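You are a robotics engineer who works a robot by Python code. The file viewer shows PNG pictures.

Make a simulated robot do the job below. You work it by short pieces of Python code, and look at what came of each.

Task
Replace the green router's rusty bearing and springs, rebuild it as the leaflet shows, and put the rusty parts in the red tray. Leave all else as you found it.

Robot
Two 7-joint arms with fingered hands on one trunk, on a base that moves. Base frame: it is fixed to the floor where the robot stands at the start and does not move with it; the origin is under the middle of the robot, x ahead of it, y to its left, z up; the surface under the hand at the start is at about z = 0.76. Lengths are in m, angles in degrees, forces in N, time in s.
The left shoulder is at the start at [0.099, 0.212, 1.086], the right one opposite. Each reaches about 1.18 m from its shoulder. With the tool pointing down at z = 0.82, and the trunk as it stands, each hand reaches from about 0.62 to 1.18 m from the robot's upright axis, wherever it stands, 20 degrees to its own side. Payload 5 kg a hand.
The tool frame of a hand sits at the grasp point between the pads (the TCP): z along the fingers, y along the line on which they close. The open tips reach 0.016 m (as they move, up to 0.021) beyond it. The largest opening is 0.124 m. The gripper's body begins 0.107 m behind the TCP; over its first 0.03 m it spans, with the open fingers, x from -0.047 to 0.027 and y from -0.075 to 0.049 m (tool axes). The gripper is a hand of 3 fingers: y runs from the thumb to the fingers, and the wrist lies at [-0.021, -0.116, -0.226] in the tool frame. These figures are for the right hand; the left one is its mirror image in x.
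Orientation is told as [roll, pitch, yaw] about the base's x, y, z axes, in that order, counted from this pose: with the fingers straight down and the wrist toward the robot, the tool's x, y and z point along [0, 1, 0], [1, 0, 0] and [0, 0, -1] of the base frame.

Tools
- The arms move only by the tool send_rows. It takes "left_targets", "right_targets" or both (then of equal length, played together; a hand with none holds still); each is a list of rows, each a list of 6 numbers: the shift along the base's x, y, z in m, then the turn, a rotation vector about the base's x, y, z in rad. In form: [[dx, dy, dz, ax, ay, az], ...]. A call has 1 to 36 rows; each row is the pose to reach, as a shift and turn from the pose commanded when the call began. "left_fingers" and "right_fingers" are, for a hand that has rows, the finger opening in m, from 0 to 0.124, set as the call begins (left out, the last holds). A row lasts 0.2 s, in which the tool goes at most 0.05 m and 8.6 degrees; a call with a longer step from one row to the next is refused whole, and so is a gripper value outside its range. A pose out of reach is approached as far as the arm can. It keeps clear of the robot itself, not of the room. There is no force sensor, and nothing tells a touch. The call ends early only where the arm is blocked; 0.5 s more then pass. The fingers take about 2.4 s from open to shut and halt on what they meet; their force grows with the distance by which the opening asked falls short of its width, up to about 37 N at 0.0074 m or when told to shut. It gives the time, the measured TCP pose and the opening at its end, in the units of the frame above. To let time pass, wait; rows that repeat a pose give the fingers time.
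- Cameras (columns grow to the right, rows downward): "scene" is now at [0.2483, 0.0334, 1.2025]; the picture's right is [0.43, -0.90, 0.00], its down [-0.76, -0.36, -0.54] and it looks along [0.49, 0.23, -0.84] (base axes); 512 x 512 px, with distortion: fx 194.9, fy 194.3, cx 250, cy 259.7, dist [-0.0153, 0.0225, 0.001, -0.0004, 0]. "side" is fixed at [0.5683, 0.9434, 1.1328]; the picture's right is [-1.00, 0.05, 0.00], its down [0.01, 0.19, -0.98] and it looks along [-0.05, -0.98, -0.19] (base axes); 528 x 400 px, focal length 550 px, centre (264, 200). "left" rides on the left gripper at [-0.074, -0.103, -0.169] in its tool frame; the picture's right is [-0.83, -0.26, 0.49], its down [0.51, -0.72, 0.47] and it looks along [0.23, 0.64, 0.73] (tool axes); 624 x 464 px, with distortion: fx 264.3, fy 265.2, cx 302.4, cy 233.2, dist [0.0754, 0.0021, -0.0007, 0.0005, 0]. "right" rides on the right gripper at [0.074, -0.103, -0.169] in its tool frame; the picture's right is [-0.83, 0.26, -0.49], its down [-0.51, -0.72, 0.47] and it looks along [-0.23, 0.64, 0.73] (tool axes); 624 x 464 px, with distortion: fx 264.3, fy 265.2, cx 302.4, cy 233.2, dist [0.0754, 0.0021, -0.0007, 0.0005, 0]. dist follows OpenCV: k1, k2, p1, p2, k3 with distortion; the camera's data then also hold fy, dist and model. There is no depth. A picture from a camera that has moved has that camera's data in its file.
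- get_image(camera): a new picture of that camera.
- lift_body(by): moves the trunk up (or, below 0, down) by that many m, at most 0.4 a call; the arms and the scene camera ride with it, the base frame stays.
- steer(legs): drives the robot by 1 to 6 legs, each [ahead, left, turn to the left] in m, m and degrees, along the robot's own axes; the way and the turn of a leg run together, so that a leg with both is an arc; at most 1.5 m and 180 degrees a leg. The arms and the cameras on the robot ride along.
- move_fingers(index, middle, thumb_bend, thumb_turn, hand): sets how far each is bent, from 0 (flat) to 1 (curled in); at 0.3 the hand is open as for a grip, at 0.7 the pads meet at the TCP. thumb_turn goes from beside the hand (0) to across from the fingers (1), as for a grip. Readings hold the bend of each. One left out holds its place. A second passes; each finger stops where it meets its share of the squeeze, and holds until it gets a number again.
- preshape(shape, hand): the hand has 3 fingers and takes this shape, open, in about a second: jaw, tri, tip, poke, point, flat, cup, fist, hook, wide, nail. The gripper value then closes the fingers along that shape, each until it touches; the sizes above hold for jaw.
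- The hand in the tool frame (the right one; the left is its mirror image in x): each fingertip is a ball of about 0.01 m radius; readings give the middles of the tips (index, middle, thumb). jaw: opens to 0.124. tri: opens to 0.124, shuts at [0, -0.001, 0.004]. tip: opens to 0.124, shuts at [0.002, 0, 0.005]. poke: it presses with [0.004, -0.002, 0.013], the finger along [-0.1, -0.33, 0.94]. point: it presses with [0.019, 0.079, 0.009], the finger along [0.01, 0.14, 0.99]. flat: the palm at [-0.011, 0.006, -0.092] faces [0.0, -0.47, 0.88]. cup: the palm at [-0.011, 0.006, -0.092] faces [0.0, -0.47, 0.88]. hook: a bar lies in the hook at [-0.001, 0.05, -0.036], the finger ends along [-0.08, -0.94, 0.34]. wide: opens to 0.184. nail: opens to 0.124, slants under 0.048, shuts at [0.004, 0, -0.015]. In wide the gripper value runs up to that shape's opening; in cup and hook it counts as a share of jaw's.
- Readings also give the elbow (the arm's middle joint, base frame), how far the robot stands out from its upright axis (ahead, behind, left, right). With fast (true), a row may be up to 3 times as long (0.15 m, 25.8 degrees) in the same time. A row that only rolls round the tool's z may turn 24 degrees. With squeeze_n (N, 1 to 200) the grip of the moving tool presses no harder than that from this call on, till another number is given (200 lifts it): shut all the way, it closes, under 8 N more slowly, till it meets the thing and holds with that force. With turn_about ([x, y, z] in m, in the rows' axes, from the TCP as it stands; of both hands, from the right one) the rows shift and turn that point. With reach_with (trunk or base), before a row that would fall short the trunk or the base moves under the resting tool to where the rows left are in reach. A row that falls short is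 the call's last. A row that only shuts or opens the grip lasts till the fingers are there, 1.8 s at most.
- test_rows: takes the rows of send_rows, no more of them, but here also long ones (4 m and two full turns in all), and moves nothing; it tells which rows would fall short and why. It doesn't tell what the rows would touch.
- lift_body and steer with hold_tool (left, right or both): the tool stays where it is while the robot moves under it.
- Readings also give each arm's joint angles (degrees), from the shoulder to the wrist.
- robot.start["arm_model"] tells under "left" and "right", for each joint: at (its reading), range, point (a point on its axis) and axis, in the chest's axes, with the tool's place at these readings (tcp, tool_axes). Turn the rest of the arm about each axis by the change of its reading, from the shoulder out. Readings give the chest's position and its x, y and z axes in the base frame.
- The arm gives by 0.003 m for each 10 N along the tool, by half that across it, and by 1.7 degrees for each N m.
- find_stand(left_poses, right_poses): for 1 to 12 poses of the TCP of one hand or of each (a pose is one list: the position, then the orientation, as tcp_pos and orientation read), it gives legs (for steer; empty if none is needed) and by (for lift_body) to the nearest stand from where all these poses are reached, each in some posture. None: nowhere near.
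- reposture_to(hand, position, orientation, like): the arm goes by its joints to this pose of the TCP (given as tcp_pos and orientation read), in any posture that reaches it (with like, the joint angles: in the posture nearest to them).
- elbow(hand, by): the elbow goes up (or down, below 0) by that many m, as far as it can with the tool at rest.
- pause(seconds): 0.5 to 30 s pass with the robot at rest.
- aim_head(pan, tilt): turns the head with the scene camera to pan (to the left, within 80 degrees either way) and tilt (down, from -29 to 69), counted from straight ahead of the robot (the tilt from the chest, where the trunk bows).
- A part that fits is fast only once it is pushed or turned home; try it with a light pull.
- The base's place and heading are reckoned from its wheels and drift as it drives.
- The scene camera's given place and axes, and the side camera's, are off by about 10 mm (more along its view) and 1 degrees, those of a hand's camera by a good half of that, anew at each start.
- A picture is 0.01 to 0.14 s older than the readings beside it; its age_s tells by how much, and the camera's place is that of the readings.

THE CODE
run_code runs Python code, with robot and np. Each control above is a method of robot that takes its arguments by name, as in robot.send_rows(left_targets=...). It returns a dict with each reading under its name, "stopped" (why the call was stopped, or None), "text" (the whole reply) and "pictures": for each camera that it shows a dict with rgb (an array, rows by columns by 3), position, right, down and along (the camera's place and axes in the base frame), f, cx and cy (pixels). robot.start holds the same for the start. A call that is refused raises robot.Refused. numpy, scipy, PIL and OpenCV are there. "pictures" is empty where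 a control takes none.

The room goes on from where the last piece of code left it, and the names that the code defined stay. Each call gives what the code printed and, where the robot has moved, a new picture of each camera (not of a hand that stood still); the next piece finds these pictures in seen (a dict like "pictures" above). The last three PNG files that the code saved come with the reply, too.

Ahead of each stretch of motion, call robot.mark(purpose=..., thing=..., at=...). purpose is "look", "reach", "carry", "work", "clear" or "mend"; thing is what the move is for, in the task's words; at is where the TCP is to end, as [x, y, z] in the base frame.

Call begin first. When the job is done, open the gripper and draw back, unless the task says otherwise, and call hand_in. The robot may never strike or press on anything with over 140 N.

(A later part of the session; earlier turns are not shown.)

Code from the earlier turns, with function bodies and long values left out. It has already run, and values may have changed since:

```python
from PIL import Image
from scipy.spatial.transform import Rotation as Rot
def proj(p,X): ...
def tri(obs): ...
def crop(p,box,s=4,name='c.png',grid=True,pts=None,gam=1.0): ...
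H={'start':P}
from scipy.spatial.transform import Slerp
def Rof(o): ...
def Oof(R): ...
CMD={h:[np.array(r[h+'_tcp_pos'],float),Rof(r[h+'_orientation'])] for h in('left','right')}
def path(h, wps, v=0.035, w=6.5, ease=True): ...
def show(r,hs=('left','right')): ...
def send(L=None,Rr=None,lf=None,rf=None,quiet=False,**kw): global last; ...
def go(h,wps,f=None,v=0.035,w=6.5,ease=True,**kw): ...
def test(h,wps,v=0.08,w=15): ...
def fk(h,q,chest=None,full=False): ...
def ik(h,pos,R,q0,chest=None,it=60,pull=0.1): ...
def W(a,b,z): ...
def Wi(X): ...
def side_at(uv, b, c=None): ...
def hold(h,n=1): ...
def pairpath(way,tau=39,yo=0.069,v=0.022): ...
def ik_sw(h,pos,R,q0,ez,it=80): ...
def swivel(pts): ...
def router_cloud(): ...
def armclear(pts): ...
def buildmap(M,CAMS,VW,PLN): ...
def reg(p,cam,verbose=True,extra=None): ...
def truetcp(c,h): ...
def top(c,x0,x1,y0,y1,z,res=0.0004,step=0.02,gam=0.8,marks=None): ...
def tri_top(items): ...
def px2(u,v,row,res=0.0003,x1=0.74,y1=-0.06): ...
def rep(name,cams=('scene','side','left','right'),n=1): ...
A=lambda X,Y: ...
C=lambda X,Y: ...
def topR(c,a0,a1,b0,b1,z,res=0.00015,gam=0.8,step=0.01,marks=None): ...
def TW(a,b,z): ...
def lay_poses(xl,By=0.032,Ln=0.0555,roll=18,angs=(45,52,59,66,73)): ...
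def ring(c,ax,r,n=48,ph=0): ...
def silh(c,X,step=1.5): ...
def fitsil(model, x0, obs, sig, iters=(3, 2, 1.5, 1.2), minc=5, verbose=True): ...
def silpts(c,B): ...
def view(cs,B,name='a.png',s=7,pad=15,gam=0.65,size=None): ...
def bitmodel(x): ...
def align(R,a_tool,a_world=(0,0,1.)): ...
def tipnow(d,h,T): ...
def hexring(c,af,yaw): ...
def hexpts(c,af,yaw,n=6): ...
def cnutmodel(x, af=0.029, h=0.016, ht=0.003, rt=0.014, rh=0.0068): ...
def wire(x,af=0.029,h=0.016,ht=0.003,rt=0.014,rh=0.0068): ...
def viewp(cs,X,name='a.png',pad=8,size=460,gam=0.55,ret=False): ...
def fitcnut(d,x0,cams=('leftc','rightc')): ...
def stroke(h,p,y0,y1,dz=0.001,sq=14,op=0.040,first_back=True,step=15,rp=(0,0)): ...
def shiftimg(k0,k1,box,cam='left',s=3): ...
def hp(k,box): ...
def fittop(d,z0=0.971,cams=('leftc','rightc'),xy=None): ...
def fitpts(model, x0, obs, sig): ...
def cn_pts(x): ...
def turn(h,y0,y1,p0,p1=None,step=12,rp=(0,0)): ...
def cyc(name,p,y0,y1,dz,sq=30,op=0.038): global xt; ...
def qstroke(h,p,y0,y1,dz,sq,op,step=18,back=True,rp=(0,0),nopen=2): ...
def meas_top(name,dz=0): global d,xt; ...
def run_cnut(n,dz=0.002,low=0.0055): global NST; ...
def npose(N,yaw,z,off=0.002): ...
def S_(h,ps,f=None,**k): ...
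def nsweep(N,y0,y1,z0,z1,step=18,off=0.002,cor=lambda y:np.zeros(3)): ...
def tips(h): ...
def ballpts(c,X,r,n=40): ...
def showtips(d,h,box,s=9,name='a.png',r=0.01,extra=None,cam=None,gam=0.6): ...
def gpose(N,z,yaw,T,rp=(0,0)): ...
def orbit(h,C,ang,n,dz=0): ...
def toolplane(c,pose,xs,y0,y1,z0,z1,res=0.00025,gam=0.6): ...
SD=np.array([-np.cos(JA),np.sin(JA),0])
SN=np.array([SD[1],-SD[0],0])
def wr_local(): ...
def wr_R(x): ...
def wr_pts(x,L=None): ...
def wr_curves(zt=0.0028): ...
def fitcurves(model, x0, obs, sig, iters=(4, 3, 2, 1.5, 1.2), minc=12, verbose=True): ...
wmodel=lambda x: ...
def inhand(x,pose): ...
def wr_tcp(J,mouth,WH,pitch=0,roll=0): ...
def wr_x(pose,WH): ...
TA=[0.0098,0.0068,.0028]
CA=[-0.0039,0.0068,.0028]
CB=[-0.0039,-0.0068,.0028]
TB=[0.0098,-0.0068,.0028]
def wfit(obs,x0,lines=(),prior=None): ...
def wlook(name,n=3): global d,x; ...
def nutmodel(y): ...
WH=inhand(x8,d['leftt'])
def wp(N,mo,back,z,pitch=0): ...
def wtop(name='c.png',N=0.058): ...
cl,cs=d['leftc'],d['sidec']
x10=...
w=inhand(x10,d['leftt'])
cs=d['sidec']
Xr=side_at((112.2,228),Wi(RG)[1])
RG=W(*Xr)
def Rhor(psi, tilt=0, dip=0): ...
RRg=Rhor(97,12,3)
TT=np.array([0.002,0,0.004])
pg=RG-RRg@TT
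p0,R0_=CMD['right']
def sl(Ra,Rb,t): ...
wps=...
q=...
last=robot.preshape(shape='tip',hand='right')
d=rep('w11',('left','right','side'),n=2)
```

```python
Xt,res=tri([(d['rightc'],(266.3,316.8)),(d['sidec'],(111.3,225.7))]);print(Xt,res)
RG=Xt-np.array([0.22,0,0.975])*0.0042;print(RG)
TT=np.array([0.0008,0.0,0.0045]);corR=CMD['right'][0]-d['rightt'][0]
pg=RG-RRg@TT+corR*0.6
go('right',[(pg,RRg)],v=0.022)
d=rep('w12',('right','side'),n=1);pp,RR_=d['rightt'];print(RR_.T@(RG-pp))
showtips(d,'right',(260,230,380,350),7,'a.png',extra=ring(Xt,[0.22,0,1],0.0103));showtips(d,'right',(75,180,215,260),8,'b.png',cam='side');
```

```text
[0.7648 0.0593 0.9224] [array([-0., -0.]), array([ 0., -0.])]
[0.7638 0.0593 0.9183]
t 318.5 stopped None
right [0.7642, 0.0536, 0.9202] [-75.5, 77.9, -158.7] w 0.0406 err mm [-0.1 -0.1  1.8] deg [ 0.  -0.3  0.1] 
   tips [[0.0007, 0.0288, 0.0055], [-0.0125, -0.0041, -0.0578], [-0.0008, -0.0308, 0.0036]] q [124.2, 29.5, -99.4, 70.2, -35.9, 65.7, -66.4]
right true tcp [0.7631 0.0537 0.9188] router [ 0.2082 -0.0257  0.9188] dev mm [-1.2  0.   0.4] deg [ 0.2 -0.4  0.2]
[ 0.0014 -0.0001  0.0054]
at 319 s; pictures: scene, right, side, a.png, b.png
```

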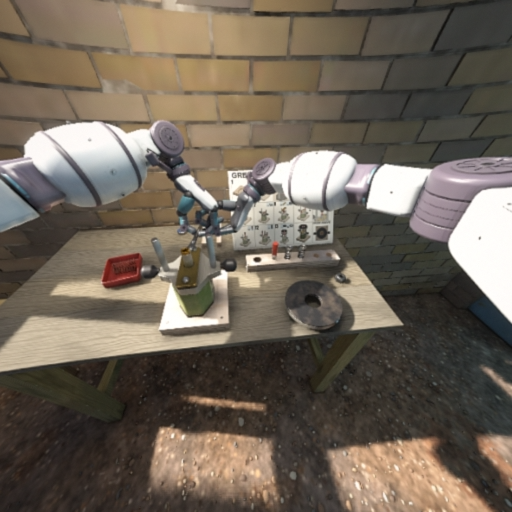

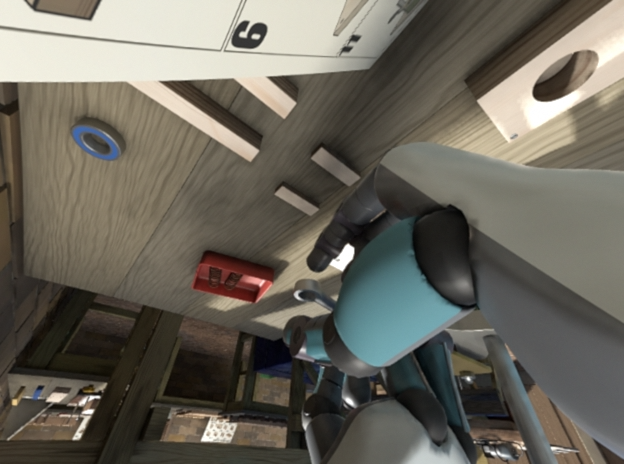

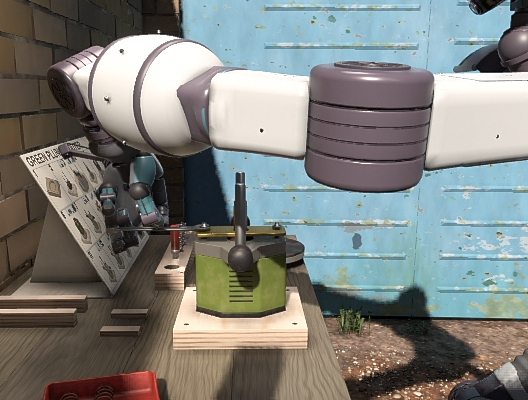

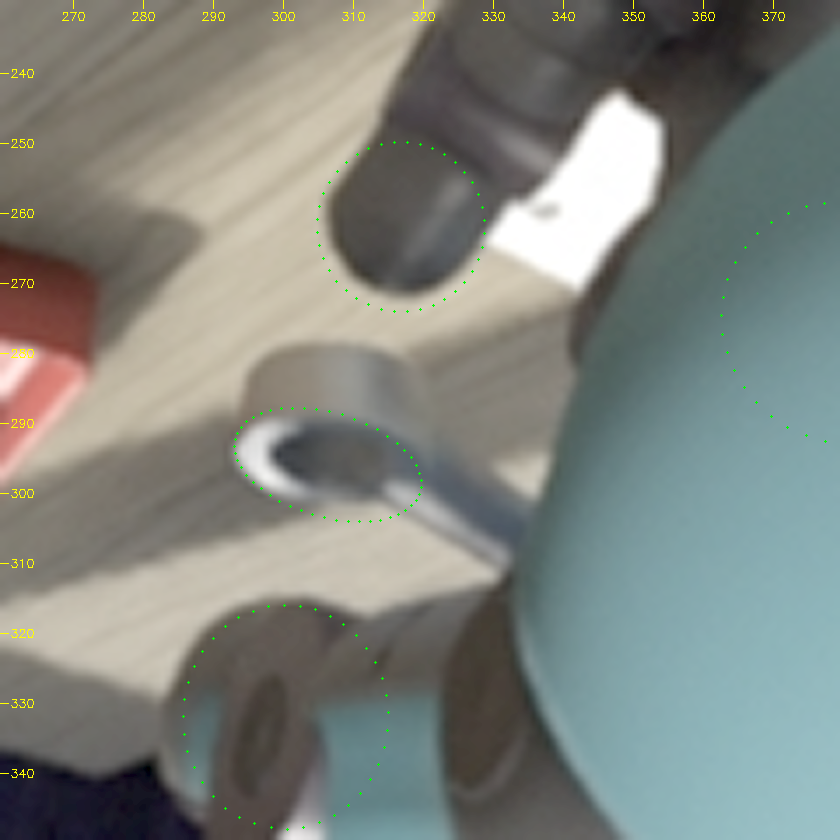

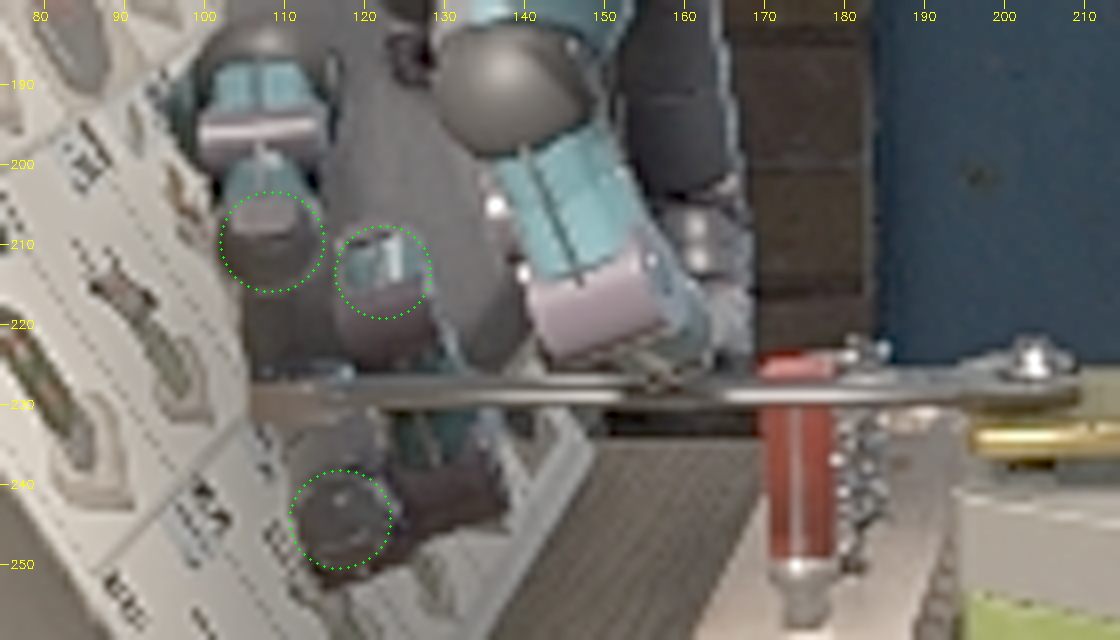

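```python
send(Rr=hold('right',1),rf=0.0,squeeze_n=25)
d=rep('w13',('right','side'),n=1);pp,RR_=d['rightt'];print(RR_.T@(RG-pp))
showtips(d,'right',(260,230,380,350),7,'a.png',extra=ring(Xt,[0.22,0,1],0.0103));showtips(d,'right',(75,180,215,260),8,'b.png',cam='side');
```

```text
t 321.1 stopped None
right [0.7625, 0.0555, 0.919] [-75.5, 77.7, -158.7] w 0.0035 err mm [-1.8  1.8  0.6] deg [-0.  -0.1  0.1] 
   tips [[0.0042, 0.0079, 0.0041], [-0.013, -0.0057, -0.065], [0.0004, -0.0078, 0.0034]] q [124.2, 29.4, -99.5, 70.2, -35.8, 65.7, -66.2]
right true tcp [0.7628 0.0547 0.9195] router [ 0.2078 -0.0247  0.9195] dev mm [-1.5  1.   1.1] deg [ 0.1 -0.2  0.2]
[0.0018 0.0007 0.0045]
at 321 s; pictures: scene, right, side, a.png, b.png
```

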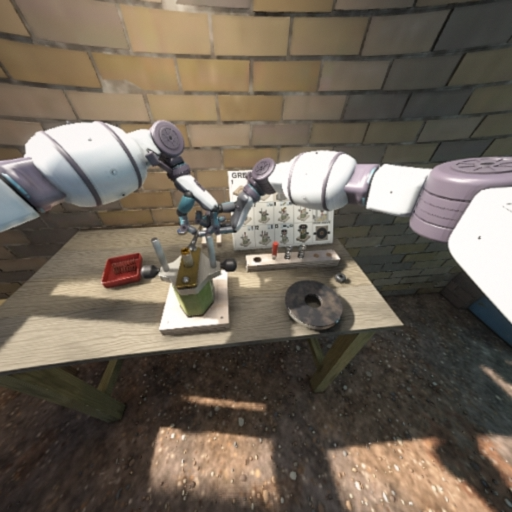

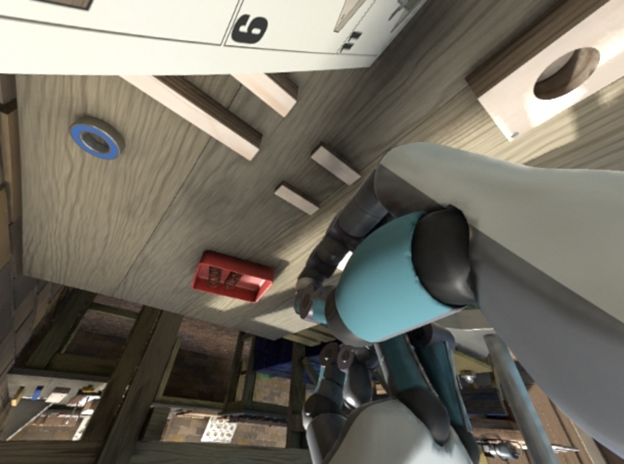

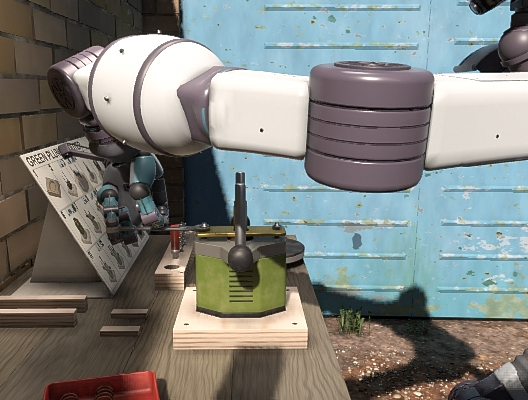

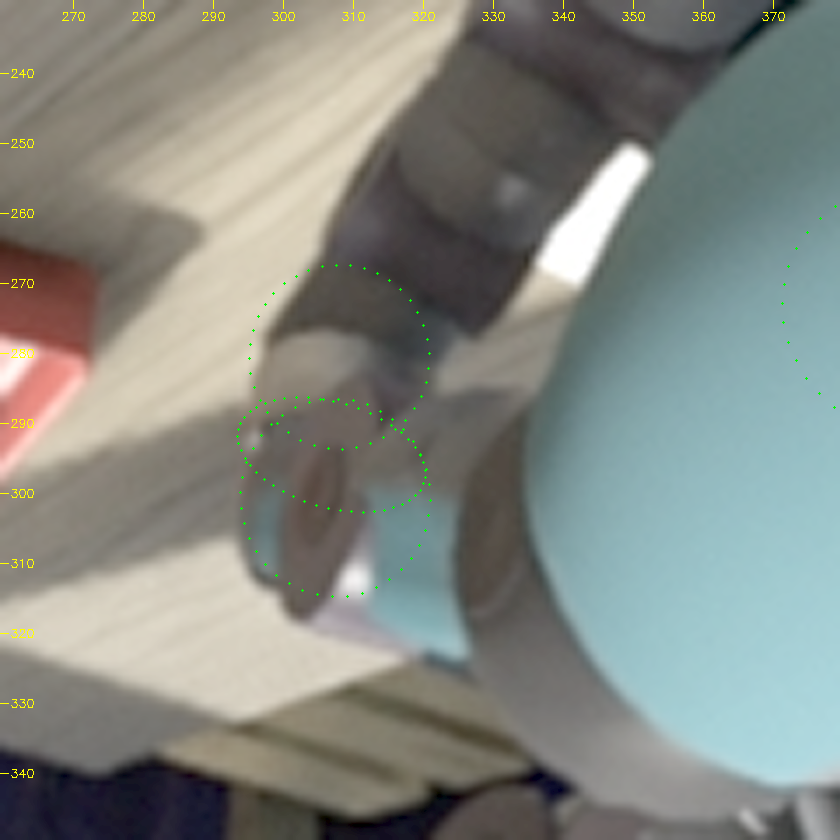

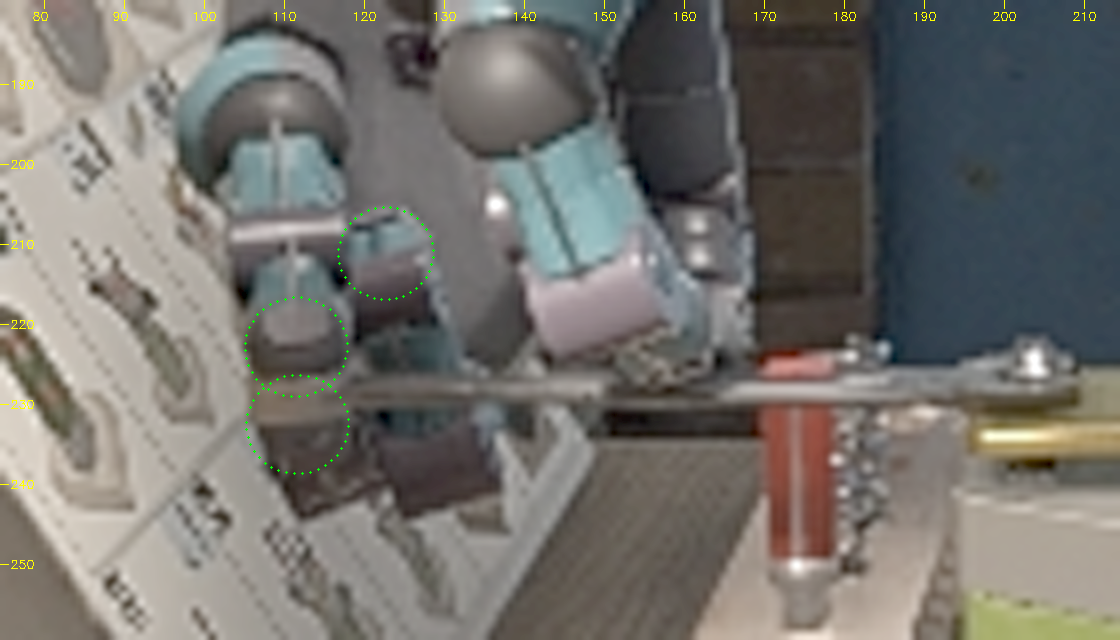

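```python
p0,R0_=CMD['left'];Ry=Rof([0,0,-99.7])
GS=np.array([0.616,0.0846,0])+0.102*np.array([0.9857,-0.1687,0]);GS[2]=0.9212
robot.mark(purpose='mend',thing='wrench',at=[float(v) for v in GS])
pa=p0+[-0.0003,-0.005,0]
send(L=[(pa,R0_)]*3,lf=0.03,quiet=True)
go('left',[(pa+[0.003,0,0.02],R0_),(np.array([0.700,0.070,0.965]),Ry)],v=0.02,quiet=True)
last=robot.preshape(shape='tri',hand='left')
send(L=hold('left',1),lf=0.028,quiet=True)
go('left',[(np.r_[GS[:2],0.948],Ry)],v=0.015)
d=rep('w14',('left','right','side'),n=2)
showtips(d,'left',(180,190,420,360),4,'a.png',r=0.009);showtips(d,'left',(75,170,215,260),8,'b.png',cam='side');
Image.fromarray(topR(d['leftc'],0.04,0.22,-0.04,0.025,0.923,res=0.00017,gam=1.,step=0.01,marks=[Wi(GS)])).save('c.png')
```

```text
t 328.5 stopped None
left [0.7153, 0.067, 0.9485] [-0.1, 0.2, -99.5] w 0.0297 err mm [-1.2 -0.4  0.5] deg [0.2 0.1 0.2] 
   tips [[-0.0121, 0.0224, 0.0048], [0.013, 0.0229, 0.0055], [0.0001, -0.0251, 0.0032]] q [118.0, 34.1, -73.7, 79.2, 112.6, -80.3, -55.3]
left true tcp [0.7161 0.064  0.9473] router [ 0.1609 -0.0166  0.9473] dev mm [-0.4 -3.4 -0.7] deg [ 0.3 -0.1  0.1]
right true tcp [0.7613 0.0542 0.9199] router [ 0.2064 -0.0253  0.9199] dev mm [-3.   0.5  1.5] deg [-0.  -0.2  0.2]
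at 329 s; pictures: scene, left, side, a.png, b.png, c.png
```

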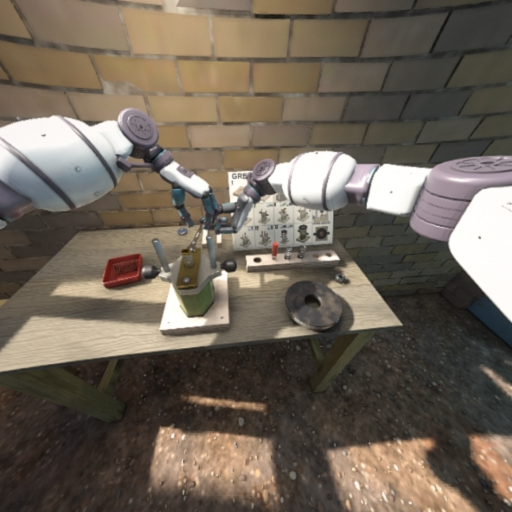

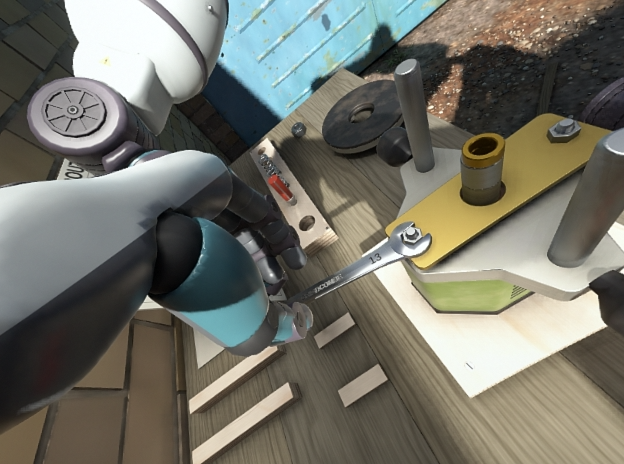

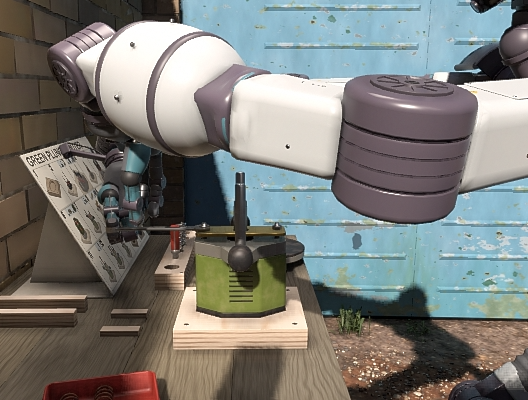

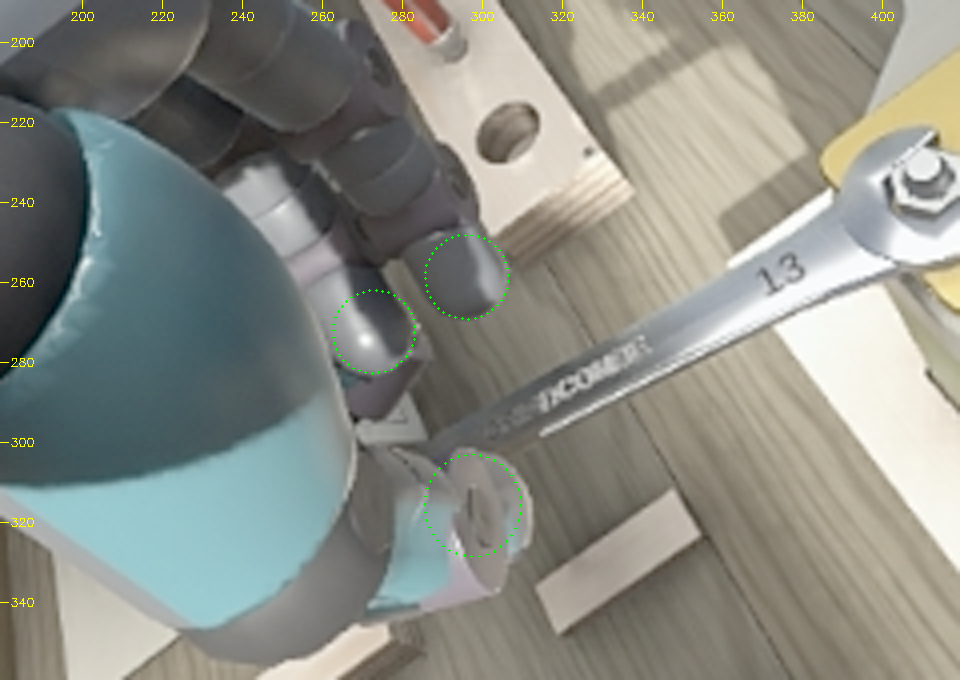

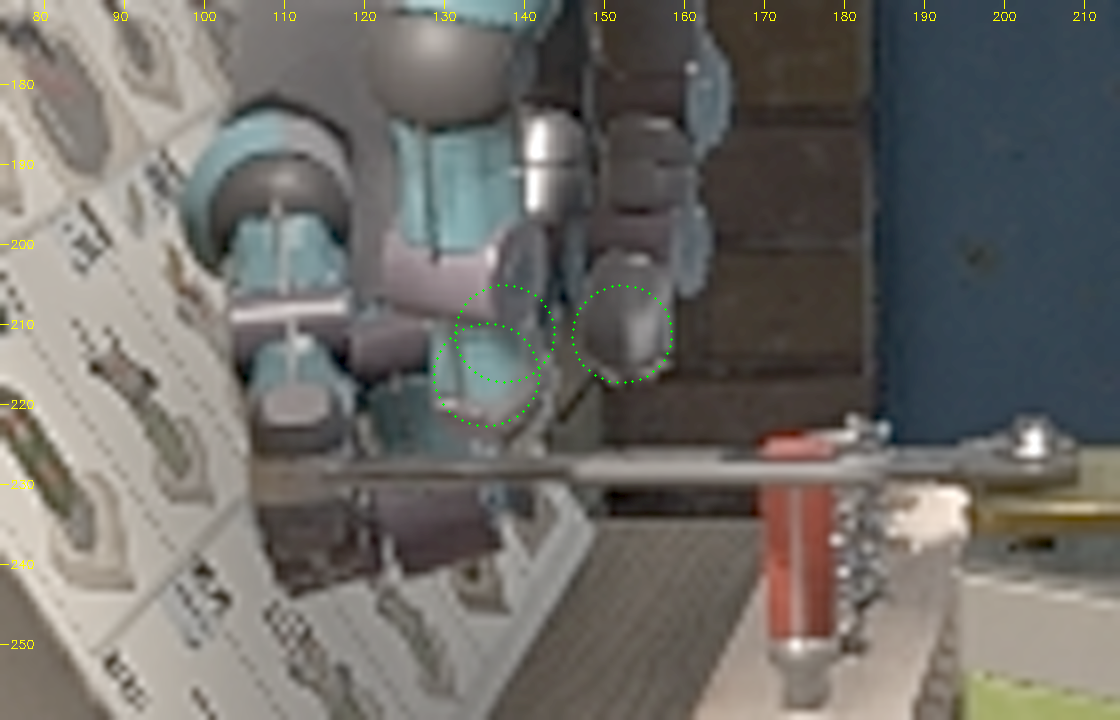

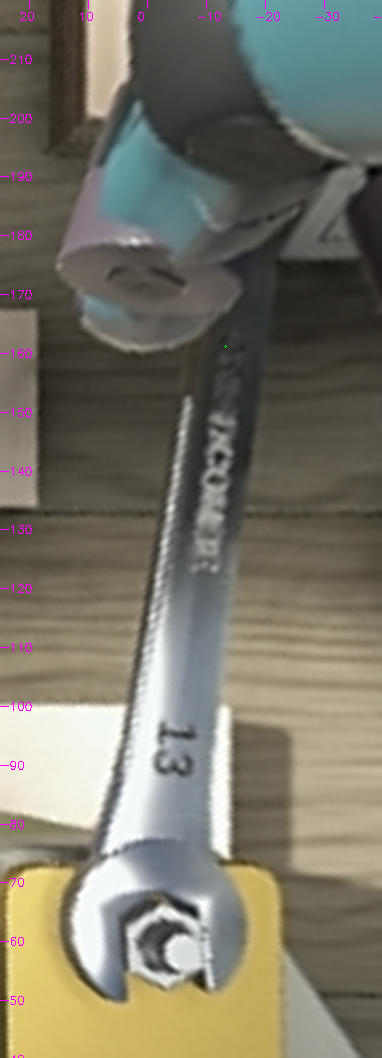

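```python
Xs=side_at((141,228.2),-0.014);print(Xs)
GS=W(0.161,-0.0138,Xs[2])
cor=CMD['left'][0]-d['leftt'][0];print(cor)
pt=GS-Ry@np.array([0,-0.0008,0.002])
go('left',[(pt+cor*[1,0.8,0.5],Ry)],v=0.012)
d=rep('w15',('left','right','side'),n=2);pp,RR_=d['leftt'];print('shank in tool',RR_.T@(GS-pp))
showtips(d,'left',(240,220,340,340),7,'a.png',r=0.009);showtips(d,'left',(100,200,170,245),14,'b.png',cam='side',r=0.009);
showtips(d,'left',(250,290,420,420),6,'c.png',cam='right',r=0.009);
```

```text
[ 0.1609 -0.014   0.9196]
[0.0004 0.0034 0.0007]
t 330.1 stopped None
left [0.7175, 0.0695, 0.9213] [-0.1, 0.3, -99.5] w 0.0297 err mm [ 0.9  0.7 -0.6] deg [0.3 0.  0.2] 
   tips [[-0.0121, 0.0224, 0.0048], [0.013, 0.0229, 0.0055], [0.0001, -0.0251, 0.0032]] q [116.0, 34.4, -73.7, 79.4, 111.5, -79.2, -56.3]
left true tcp [0.717  0.0669 0.9207] router [ 0.1618 -0.0137  0.9207] dev mm [ 0.5 -1.9 -1.2] deg [ 0.3 -0.1  0.2]
right true tcp [0.7629 0.0538 0.9198] router [ 0.2079 -0.0256  0.9198] dev mm [-1.4  0.1  1.4] deg [ 0.  -0.3  0.2]
shank in tool [-0.0008  0.0002  0.0011]
at 330 s; pictures: scene, left, side, a.png, b.png, c.png
```

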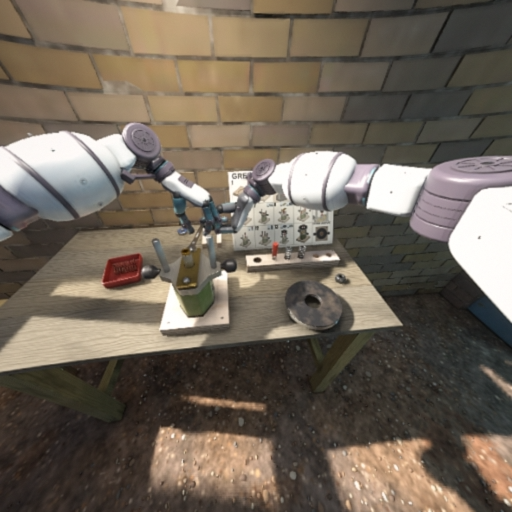

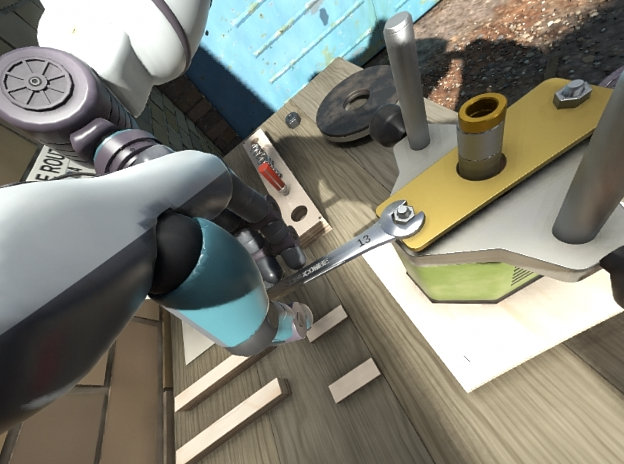

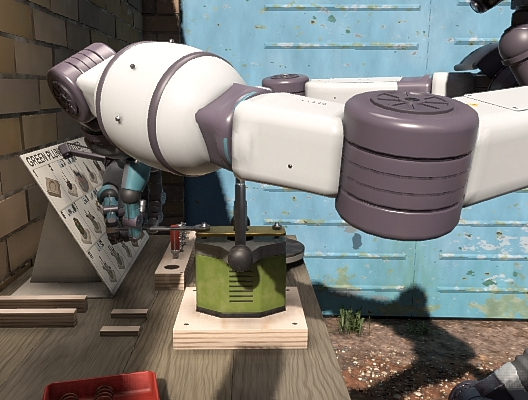

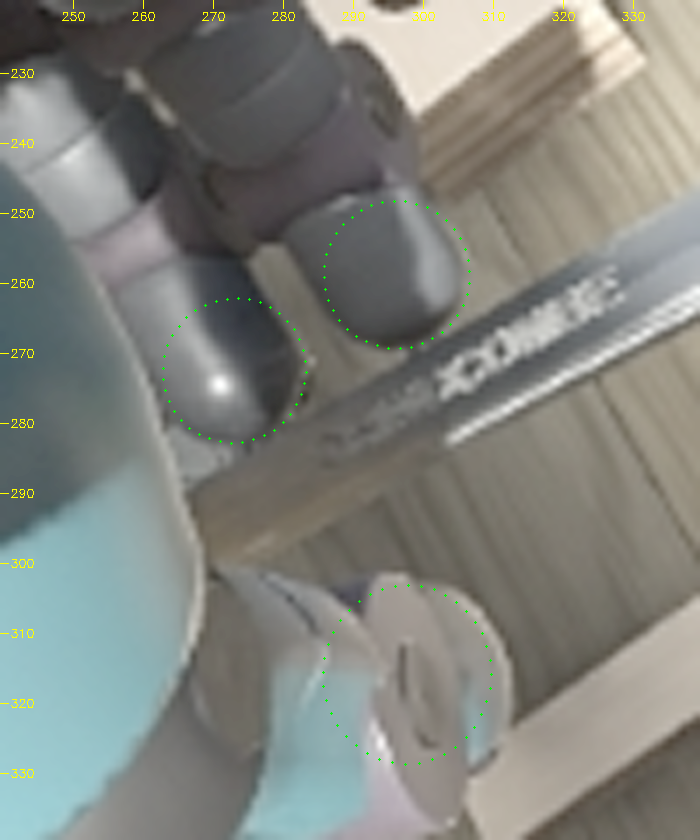

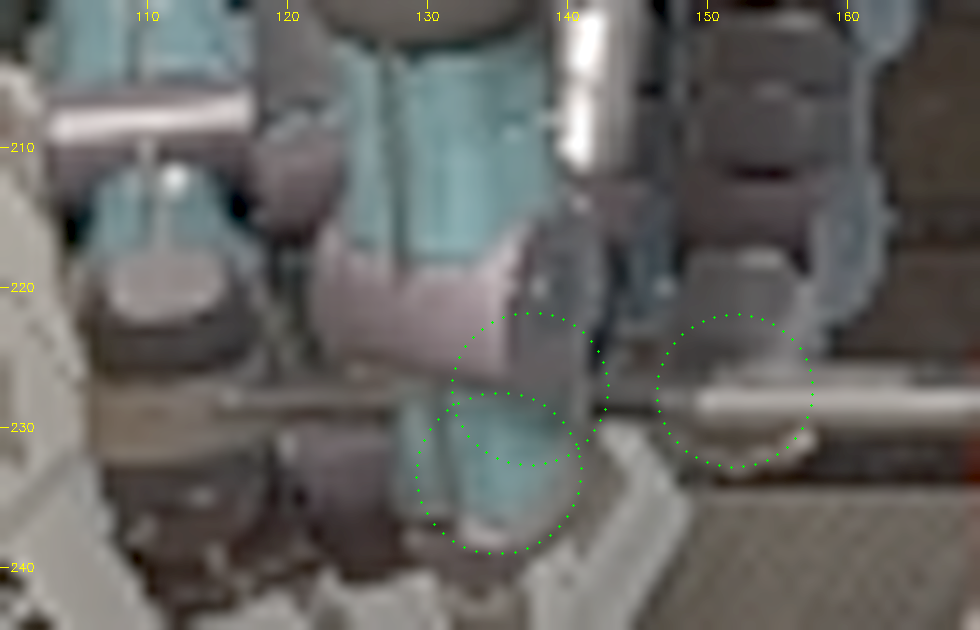

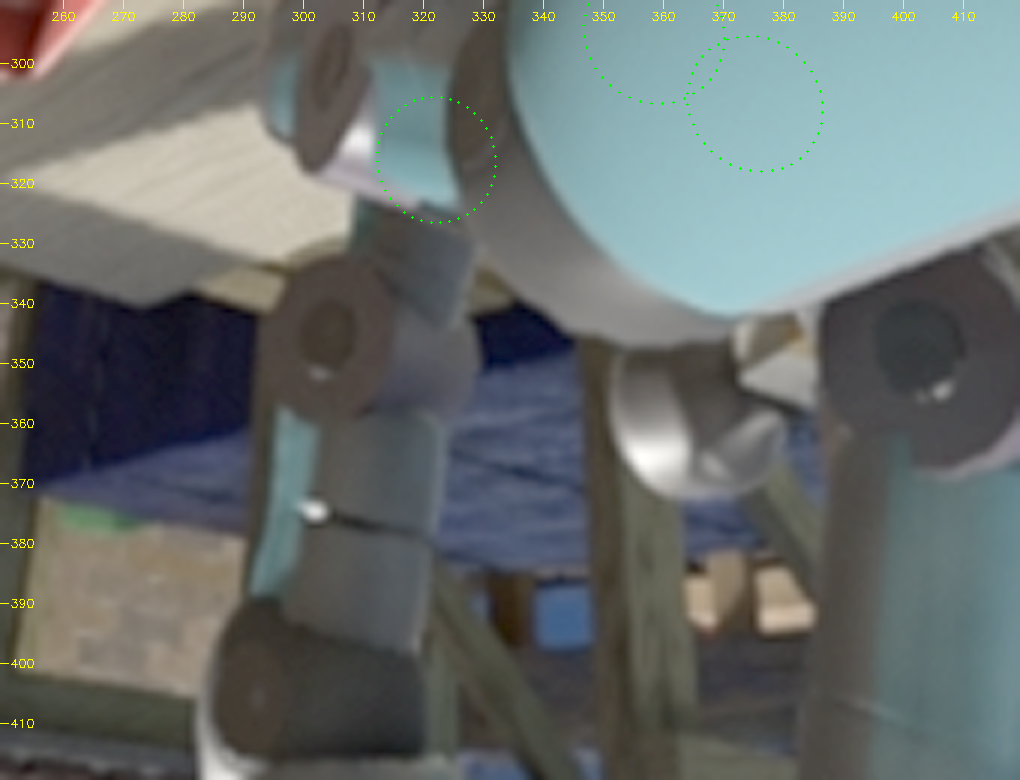

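```python
send(L=hold('left',1),lf=0.0,squeeze_n=30)
d=rep('w16',('left','side'),n=1)
a=showtips(d,'left',(240,220,340,340),7,None,r=0.009);b=showtips(d,'left',(100,200,170,245),14,'b.png',cam='side',r=0.009)
Image.fromarray(a).save('a.png')
```

```text
t 331.8 stopped None
left [0.7164, 0.07, 0.921] [-0.1, 0.3, -99.5] w 0.012 err mm [-0.2  1.2 -0.9] deg [0.3 0.  0.2] 
   tips [[-0.0119, 0.0147, 0.0045], [0.0127, 0.0161, 0.0041], [0.0007, -0.0109, 0.0024]] q [116.0, 34.5, -73.7, 79.4, 111.5, -79.3, -56.3]
left true tcp [0.7168 0.0678 0.9207] router [ 0.1615 -0.0128  0.9207] dev mm [ 0.2 -0.9 -1.3] deg [ 0.4 -0.1  0.2]
at 332 s; pictures: scene, left, side, b.png, a.png
```

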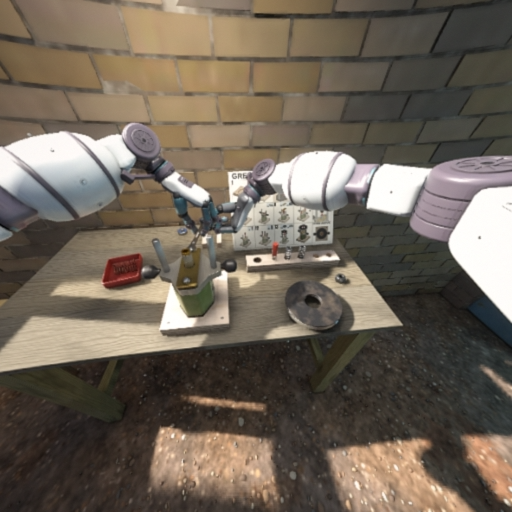

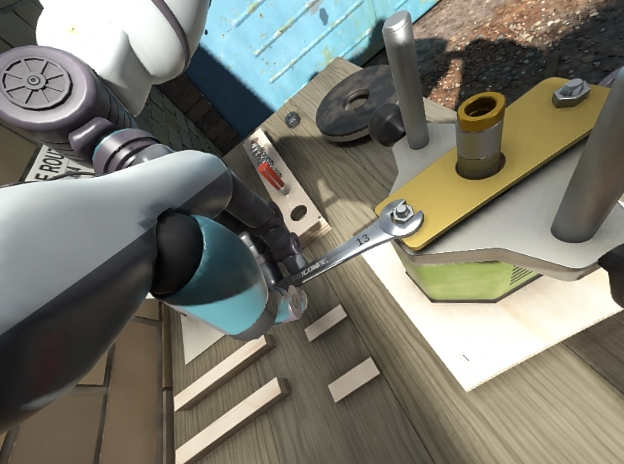

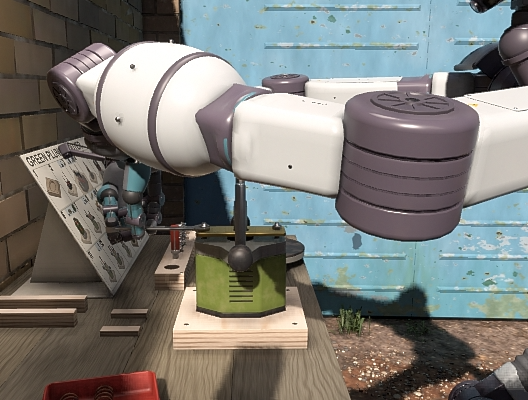

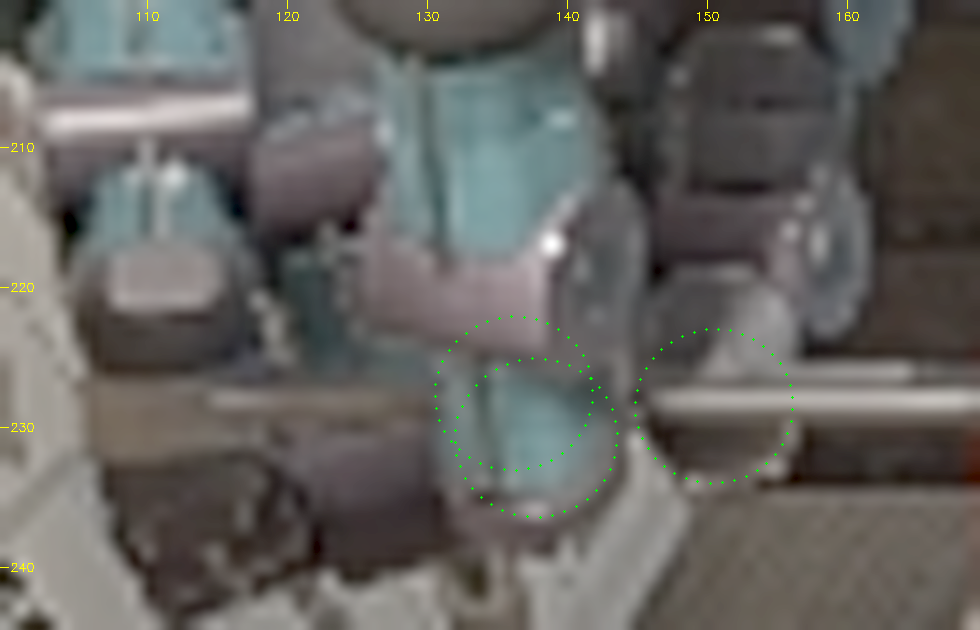

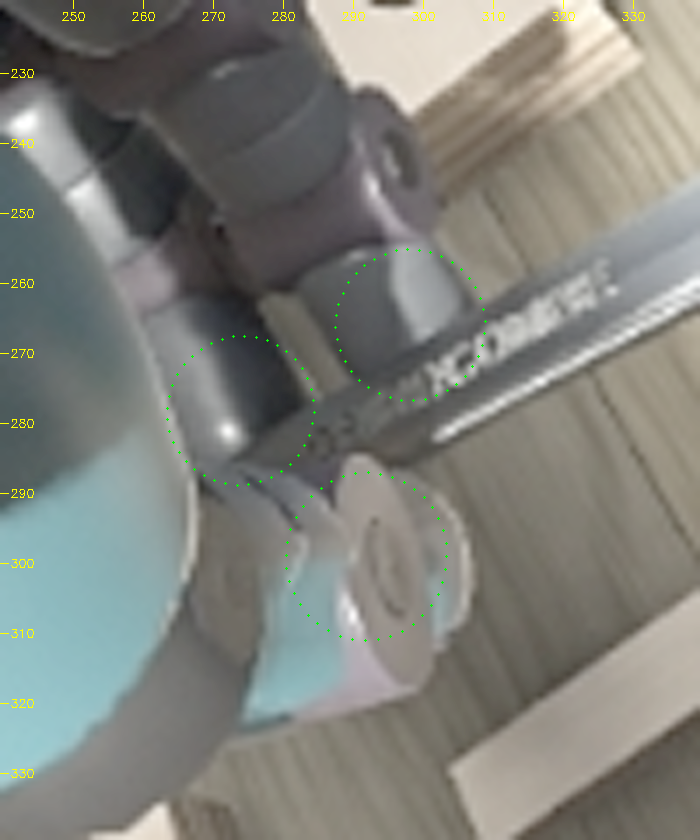

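```python
pb=CMD['right'][0]-RRg[:,2]*0.06
robot.mark(purpose='clear',thing='wrench',at=[float(v) for v in pb])
send(Rr=hold('right',1),rf=0.036,quiet=True)
d=rep('w17',('left','side'),n=1)
a=showtips(d,'left',(240,190,440,340),5,'a.png',r=0.009);b=showtips(d,'left',(95,200,215,245),9,'b.png',cam='side',r=0.009)
```

```text
left true tcp [0.7181 0.0672 0.9185] router [ 0.1628 -0.0135  0.9185] dev mm [ 1.5 -1.6 -3.4] deg [-0.  -0.2  0.1]
at 334 s; pictures: scene, right, left, side, a.png, b.png
```

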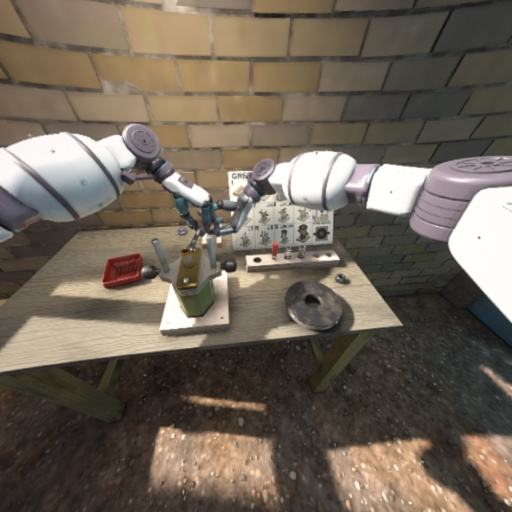

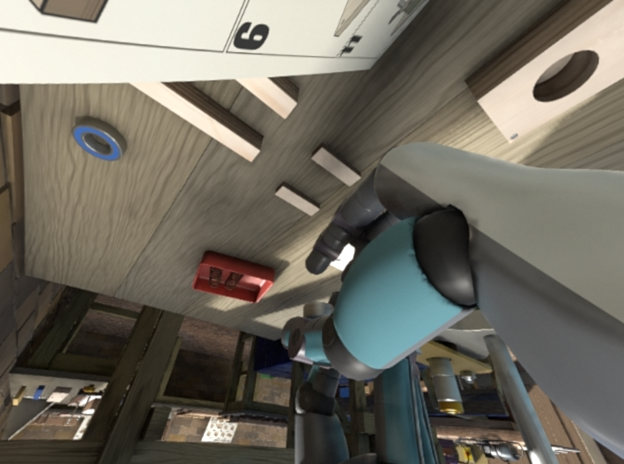

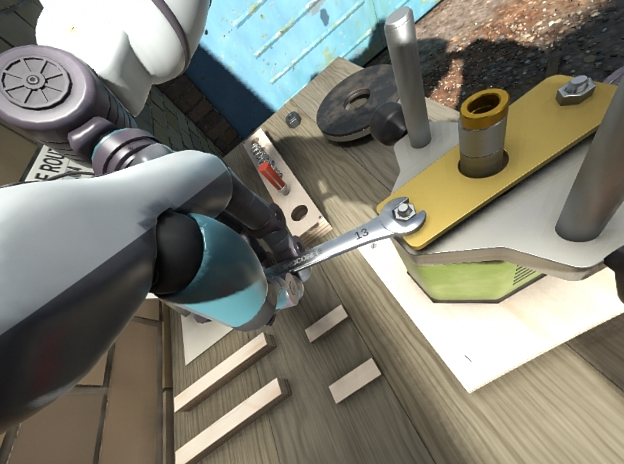

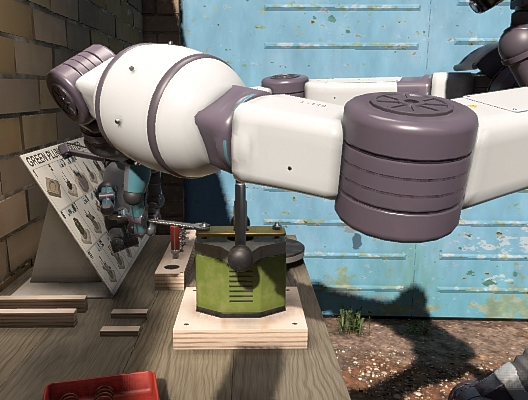

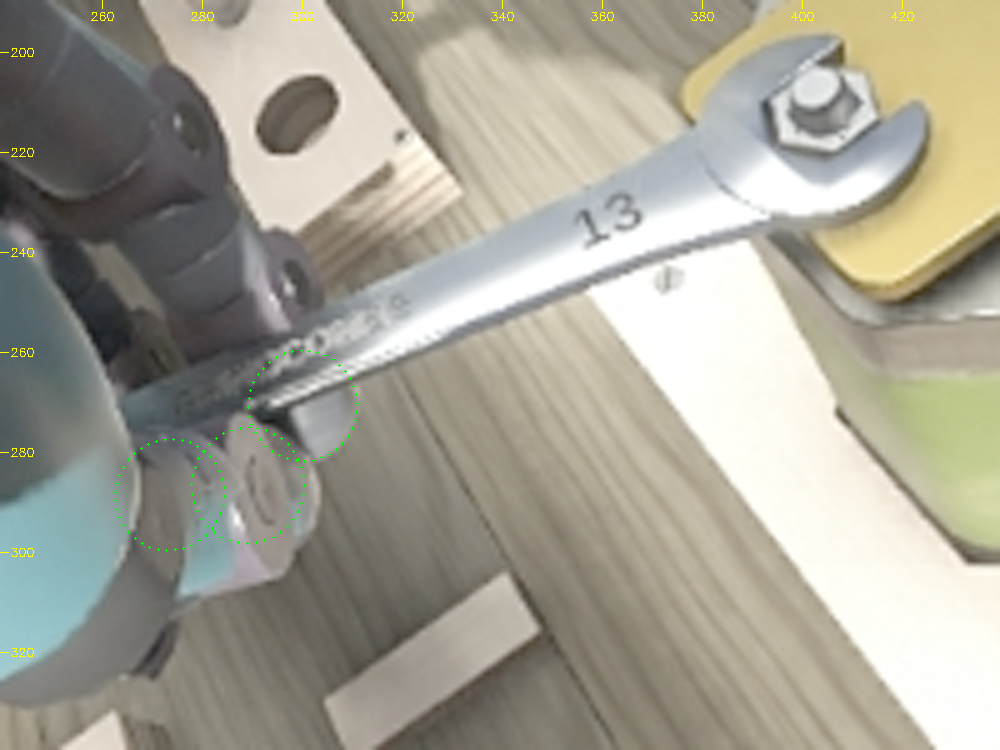

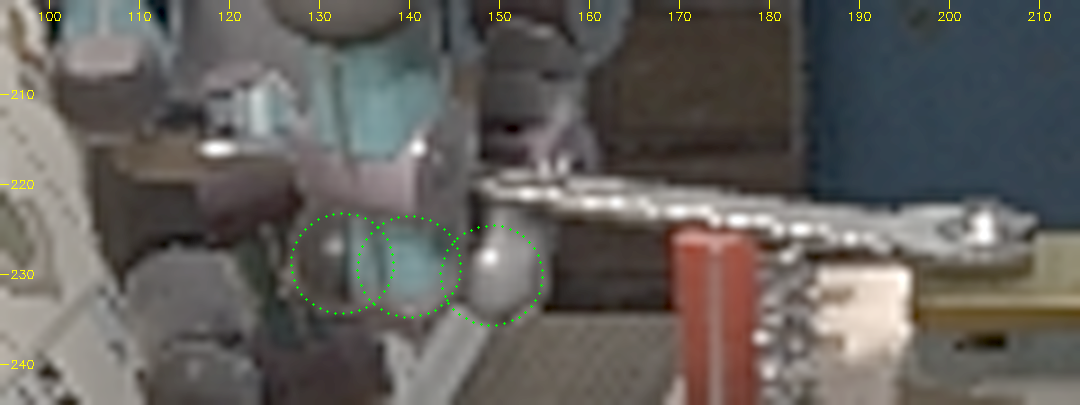

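```python
show(last);print(last['left_bend'])
d=rep('w18',('left','side','right'),n=3)
crop(d['left'],(370,185,440,245),12,'a.png',gam=1.2)
crop(d['side'],(95,195,215,240),10,'b.png',gam=0.7)
crop(d['right'],(260,270,400,400),7,'c.png',gam=0.6)
```

```text
t 333.9 stopped None
left [0.7175, 0.069, 0.9192] [0.0, 0.0, -99.6] w 0.0043 err mm [ 0.9  0.2 -2.7] deg [ 0.  -0.   0.1] 
   tips [[-0.0125, 0.0092, 0.0039], [0.014, 0.0056, 0.0017], [-0.0009, -0.0014, 0.0]] q [115.8, 34.4, -73.6, 79.3, 111.6, -79.1, -56.6]
right [0.7638, 0.0545, 0.9197] [-75.5, 77.8, -158.8] w 0.0382 err mm [-0.5  0.8  1.3] deg [-0.  -0.2  0. ] 
   tips [[0.0009, 0.027, 0.0059], [-0.0126, -0.0038, -0.0568], [0.0013, -0.0319, 0.0031]] q [124.3, 29.4, -100.1, 70.1, -35.3, 65.4, -66.8]
[0.7, 0.72, 0.73, 1.0]
left true tcp [0.7181 0.0672 0.9185] router [ 0.1628 -0.0135  0.9185] dev mm [ 1.5 -1.6 -3.4] deg [-0.  -0.2  0.1]
right true tcp [0.7638 0.0542 0.9191] router [ 0.2089 -0.0252  0.9191] dev mm [-0.5  0.5  0.7] deg [ 0.1 -0.3  0.2]
at 334 s; pictures: a.png, b.png, c.png
```

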